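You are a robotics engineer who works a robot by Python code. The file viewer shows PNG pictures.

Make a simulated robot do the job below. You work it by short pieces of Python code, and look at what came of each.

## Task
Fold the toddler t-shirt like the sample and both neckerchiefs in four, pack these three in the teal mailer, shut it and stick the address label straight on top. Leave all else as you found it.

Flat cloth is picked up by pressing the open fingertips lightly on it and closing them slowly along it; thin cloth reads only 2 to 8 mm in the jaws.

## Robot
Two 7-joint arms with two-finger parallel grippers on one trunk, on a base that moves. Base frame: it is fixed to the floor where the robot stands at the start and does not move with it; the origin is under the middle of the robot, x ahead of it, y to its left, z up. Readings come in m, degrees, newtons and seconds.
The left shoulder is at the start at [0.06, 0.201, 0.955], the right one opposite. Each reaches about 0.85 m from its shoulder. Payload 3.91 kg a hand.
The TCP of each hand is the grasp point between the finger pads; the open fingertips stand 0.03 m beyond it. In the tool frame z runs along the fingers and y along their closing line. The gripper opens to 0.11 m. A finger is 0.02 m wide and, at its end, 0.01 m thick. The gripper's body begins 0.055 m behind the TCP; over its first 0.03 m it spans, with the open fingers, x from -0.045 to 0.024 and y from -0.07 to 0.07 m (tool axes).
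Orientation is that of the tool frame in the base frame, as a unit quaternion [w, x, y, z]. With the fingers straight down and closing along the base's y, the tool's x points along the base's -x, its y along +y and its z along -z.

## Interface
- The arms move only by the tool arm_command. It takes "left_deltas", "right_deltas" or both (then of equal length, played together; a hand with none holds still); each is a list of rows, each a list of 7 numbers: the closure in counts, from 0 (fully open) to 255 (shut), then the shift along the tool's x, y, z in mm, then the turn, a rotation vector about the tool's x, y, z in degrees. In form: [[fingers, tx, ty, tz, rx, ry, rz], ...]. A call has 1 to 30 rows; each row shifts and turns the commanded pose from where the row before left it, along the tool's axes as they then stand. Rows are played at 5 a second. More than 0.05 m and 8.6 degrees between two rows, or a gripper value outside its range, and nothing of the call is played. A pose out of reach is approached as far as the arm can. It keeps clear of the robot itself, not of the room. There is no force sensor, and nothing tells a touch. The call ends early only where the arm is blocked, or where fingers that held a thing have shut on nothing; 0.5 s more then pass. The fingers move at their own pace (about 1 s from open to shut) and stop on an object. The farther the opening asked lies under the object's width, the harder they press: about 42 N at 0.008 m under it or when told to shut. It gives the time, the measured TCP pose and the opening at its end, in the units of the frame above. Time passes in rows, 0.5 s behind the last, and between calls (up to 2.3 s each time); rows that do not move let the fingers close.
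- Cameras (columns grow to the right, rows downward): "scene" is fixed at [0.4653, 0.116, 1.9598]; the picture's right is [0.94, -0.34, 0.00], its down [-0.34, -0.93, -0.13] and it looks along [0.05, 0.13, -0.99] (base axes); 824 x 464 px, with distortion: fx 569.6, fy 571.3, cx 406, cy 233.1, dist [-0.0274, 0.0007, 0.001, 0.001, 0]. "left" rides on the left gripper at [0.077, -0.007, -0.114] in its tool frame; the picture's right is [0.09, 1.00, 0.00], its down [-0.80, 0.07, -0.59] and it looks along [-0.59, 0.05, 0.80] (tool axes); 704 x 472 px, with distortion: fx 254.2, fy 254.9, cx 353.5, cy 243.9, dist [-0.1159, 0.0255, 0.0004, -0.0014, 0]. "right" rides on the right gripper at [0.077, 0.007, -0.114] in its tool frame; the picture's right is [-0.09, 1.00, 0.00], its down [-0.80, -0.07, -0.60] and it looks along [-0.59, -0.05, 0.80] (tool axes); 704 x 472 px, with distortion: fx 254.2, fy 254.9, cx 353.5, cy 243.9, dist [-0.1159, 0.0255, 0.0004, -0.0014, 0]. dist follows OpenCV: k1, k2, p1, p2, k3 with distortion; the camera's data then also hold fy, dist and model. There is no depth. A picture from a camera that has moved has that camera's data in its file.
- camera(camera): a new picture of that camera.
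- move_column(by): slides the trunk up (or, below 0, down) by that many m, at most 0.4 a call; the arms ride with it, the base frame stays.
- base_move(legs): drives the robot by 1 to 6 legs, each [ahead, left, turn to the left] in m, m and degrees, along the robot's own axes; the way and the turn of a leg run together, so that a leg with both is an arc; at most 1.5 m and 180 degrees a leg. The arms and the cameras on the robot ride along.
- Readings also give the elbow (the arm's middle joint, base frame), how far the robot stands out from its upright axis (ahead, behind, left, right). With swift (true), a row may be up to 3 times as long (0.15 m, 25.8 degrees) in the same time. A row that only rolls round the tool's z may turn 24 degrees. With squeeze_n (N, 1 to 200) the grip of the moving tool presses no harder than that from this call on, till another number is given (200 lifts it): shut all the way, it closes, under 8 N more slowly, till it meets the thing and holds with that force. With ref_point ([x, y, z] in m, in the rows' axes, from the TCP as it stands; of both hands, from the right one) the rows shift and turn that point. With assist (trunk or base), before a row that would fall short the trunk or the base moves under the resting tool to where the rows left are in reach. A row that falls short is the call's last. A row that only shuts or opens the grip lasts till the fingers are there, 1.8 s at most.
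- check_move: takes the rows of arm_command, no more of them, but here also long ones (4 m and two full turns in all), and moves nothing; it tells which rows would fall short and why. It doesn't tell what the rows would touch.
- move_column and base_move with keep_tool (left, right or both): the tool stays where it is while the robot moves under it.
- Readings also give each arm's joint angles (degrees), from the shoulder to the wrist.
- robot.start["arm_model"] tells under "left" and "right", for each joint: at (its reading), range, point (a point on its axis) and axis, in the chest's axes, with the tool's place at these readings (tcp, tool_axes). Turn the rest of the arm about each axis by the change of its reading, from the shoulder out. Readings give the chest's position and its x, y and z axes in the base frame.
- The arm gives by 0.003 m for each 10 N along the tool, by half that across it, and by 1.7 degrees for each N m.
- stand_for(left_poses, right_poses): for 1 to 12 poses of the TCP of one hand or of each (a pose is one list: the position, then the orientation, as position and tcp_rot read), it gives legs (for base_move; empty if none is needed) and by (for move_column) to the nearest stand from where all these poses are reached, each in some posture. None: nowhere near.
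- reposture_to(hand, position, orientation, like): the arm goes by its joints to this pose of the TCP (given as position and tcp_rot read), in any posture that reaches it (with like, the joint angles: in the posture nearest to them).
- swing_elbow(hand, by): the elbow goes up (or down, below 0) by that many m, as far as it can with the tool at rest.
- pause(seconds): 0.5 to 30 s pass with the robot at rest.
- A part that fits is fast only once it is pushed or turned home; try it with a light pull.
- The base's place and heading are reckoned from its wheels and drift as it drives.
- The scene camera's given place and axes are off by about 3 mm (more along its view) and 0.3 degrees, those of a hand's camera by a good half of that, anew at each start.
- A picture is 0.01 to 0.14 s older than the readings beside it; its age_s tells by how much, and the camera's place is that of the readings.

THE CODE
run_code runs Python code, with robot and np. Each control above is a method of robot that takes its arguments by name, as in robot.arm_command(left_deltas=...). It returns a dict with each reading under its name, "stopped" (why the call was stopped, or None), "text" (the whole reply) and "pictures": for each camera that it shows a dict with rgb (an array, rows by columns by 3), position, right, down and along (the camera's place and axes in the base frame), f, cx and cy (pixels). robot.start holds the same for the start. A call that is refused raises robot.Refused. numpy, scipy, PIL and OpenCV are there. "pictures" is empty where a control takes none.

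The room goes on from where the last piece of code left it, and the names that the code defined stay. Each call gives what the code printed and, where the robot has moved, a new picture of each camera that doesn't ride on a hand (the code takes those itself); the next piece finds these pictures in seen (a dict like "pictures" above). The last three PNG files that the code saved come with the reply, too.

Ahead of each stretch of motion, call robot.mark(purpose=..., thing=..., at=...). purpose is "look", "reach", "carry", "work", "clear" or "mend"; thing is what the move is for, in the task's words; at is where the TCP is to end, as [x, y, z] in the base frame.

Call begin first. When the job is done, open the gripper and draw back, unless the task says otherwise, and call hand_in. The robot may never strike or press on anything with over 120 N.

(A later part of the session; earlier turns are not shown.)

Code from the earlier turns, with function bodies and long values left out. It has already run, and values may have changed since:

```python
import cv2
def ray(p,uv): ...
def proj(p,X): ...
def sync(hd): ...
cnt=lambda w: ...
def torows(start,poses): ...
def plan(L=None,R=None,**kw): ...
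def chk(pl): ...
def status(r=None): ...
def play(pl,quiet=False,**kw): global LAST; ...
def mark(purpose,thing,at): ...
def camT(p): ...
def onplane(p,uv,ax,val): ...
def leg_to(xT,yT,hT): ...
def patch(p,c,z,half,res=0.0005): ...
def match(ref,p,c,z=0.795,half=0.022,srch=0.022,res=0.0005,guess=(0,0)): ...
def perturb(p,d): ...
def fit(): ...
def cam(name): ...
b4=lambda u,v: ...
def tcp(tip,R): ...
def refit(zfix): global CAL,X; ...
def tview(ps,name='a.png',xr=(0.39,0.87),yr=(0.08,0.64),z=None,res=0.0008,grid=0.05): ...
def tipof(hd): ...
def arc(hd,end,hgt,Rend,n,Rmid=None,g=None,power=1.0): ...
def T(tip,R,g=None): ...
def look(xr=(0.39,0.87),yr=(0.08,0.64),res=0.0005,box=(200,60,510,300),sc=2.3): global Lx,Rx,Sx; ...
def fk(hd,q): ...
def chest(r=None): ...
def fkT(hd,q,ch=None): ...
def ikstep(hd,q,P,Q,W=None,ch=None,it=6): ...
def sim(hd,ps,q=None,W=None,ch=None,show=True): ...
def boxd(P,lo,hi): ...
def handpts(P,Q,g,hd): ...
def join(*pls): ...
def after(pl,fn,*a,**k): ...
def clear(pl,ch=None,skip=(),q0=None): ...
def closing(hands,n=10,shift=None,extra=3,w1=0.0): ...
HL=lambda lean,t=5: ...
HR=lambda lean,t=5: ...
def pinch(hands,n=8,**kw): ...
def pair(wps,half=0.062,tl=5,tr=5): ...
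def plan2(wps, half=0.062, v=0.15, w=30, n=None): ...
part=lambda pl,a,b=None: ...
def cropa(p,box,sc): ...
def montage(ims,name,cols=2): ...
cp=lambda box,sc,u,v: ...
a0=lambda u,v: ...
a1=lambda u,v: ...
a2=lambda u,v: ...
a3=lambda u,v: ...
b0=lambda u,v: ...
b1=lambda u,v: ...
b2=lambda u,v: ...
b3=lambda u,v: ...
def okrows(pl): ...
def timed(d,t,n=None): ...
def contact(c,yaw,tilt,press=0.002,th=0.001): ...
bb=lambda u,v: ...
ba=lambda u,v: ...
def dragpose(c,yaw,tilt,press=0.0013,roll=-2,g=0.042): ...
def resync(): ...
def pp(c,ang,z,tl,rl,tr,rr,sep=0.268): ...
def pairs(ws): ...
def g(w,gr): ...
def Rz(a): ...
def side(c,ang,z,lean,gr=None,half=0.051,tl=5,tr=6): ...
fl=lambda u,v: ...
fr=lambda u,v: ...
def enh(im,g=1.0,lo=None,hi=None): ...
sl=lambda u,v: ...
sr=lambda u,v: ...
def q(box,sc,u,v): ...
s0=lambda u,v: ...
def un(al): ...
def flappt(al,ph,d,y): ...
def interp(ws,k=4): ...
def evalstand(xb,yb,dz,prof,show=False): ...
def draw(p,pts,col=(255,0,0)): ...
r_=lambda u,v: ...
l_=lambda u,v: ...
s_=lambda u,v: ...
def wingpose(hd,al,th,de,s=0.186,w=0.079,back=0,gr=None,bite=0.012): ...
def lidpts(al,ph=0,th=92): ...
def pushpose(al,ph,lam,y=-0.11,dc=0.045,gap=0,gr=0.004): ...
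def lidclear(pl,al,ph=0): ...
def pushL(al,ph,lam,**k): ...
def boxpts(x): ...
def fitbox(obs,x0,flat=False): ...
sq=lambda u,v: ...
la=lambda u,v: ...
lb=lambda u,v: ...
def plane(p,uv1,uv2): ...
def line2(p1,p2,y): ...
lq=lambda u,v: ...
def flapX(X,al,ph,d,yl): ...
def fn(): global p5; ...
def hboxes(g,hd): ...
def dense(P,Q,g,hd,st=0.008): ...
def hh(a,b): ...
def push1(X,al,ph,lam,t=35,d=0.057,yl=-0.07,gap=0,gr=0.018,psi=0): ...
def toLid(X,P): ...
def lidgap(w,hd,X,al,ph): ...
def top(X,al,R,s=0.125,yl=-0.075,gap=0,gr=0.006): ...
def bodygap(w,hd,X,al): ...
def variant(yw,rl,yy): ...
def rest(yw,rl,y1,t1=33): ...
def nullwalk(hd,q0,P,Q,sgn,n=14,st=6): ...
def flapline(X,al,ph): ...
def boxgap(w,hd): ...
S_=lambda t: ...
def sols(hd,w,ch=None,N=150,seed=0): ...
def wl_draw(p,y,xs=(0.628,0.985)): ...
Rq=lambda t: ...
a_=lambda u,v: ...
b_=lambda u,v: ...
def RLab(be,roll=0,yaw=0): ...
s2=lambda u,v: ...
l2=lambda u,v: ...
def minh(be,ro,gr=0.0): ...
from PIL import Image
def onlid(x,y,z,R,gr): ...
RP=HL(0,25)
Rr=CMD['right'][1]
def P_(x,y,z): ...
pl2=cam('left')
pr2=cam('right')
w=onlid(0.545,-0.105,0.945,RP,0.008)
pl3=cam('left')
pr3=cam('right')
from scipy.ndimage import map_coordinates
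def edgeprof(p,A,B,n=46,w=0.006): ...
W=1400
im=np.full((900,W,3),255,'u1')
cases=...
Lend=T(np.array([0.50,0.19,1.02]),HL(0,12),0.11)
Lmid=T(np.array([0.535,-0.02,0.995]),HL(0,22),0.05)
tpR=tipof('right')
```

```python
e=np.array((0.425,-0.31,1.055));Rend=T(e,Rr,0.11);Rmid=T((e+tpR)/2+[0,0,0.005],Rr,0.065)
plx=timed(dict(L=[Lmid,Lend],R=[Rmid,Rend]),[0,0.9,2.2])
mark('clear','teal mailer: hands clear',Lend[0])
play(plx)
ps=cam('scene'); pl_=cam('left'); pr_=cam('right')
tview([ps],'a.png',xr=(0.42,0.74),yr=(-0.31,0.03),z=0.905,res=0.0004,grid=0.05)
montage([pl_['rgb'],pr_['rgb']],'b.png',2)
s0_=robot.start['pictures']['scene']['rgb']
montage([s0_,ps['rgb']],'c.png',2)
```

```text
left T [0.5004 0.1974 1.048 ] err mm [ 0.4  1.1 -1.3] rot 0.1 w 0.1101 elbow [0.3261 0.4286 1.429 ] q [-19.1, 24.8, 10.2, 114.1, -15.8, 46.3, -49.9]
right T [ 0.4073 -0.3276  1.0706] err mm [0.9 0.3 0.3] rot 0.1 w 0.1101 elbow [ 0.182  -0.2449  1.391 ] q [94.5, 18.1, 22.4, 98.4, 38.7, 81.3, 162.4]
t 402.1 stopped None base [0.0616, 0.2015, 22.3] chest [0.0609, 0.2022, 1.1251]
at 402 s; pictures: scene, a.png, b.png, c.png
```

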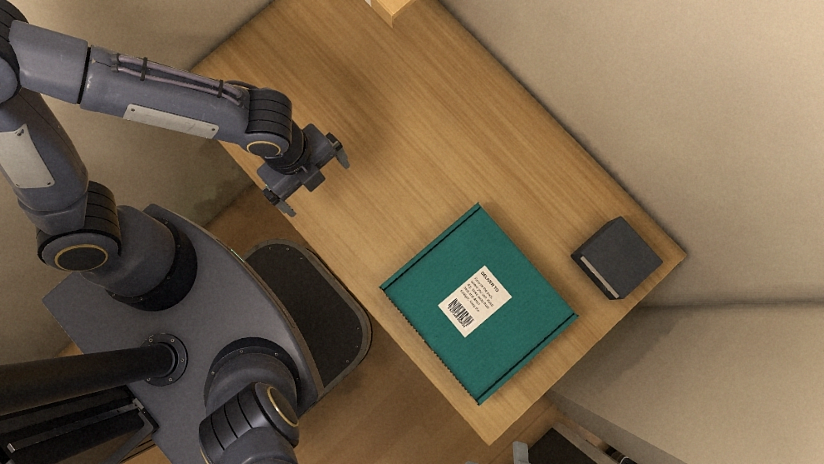

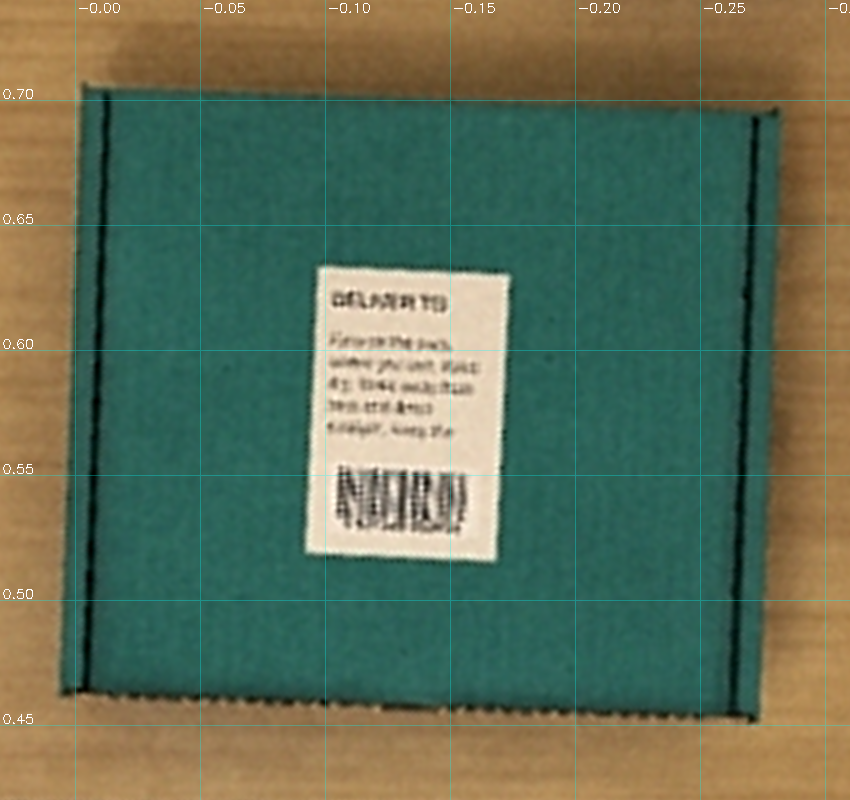

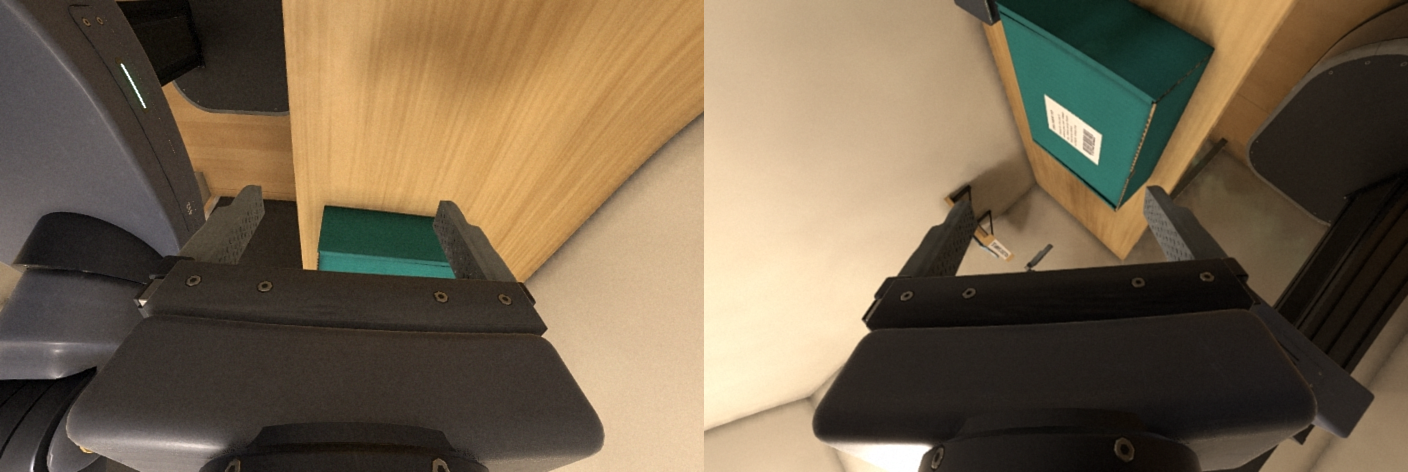

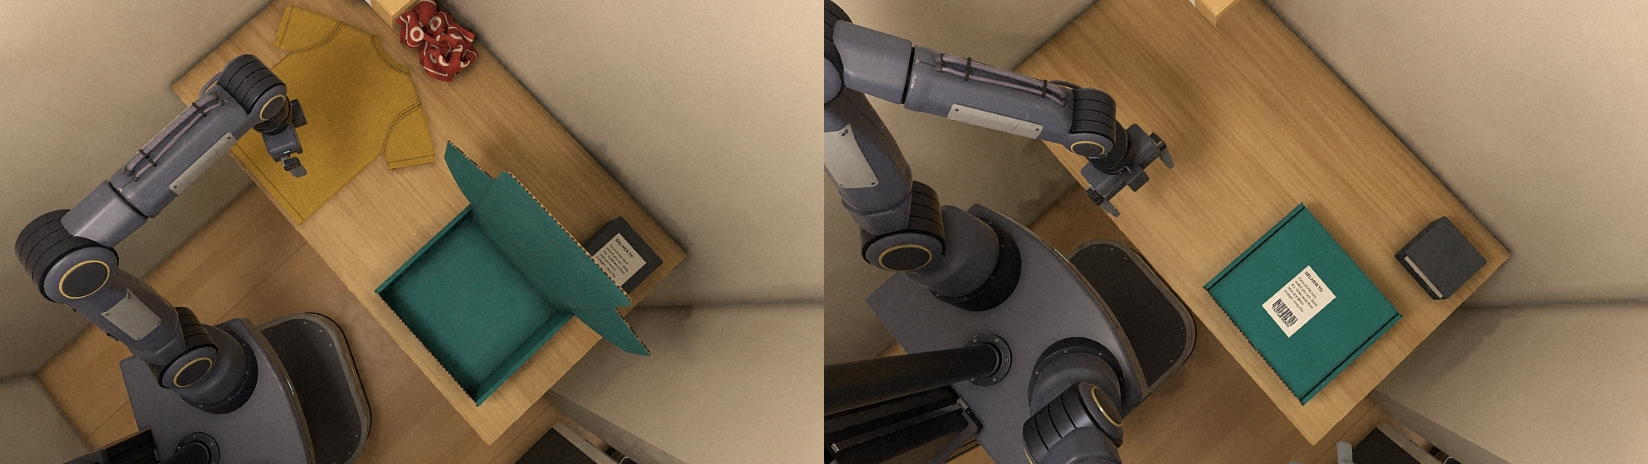

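Request:
hand_in()

```text
Handed in.
```

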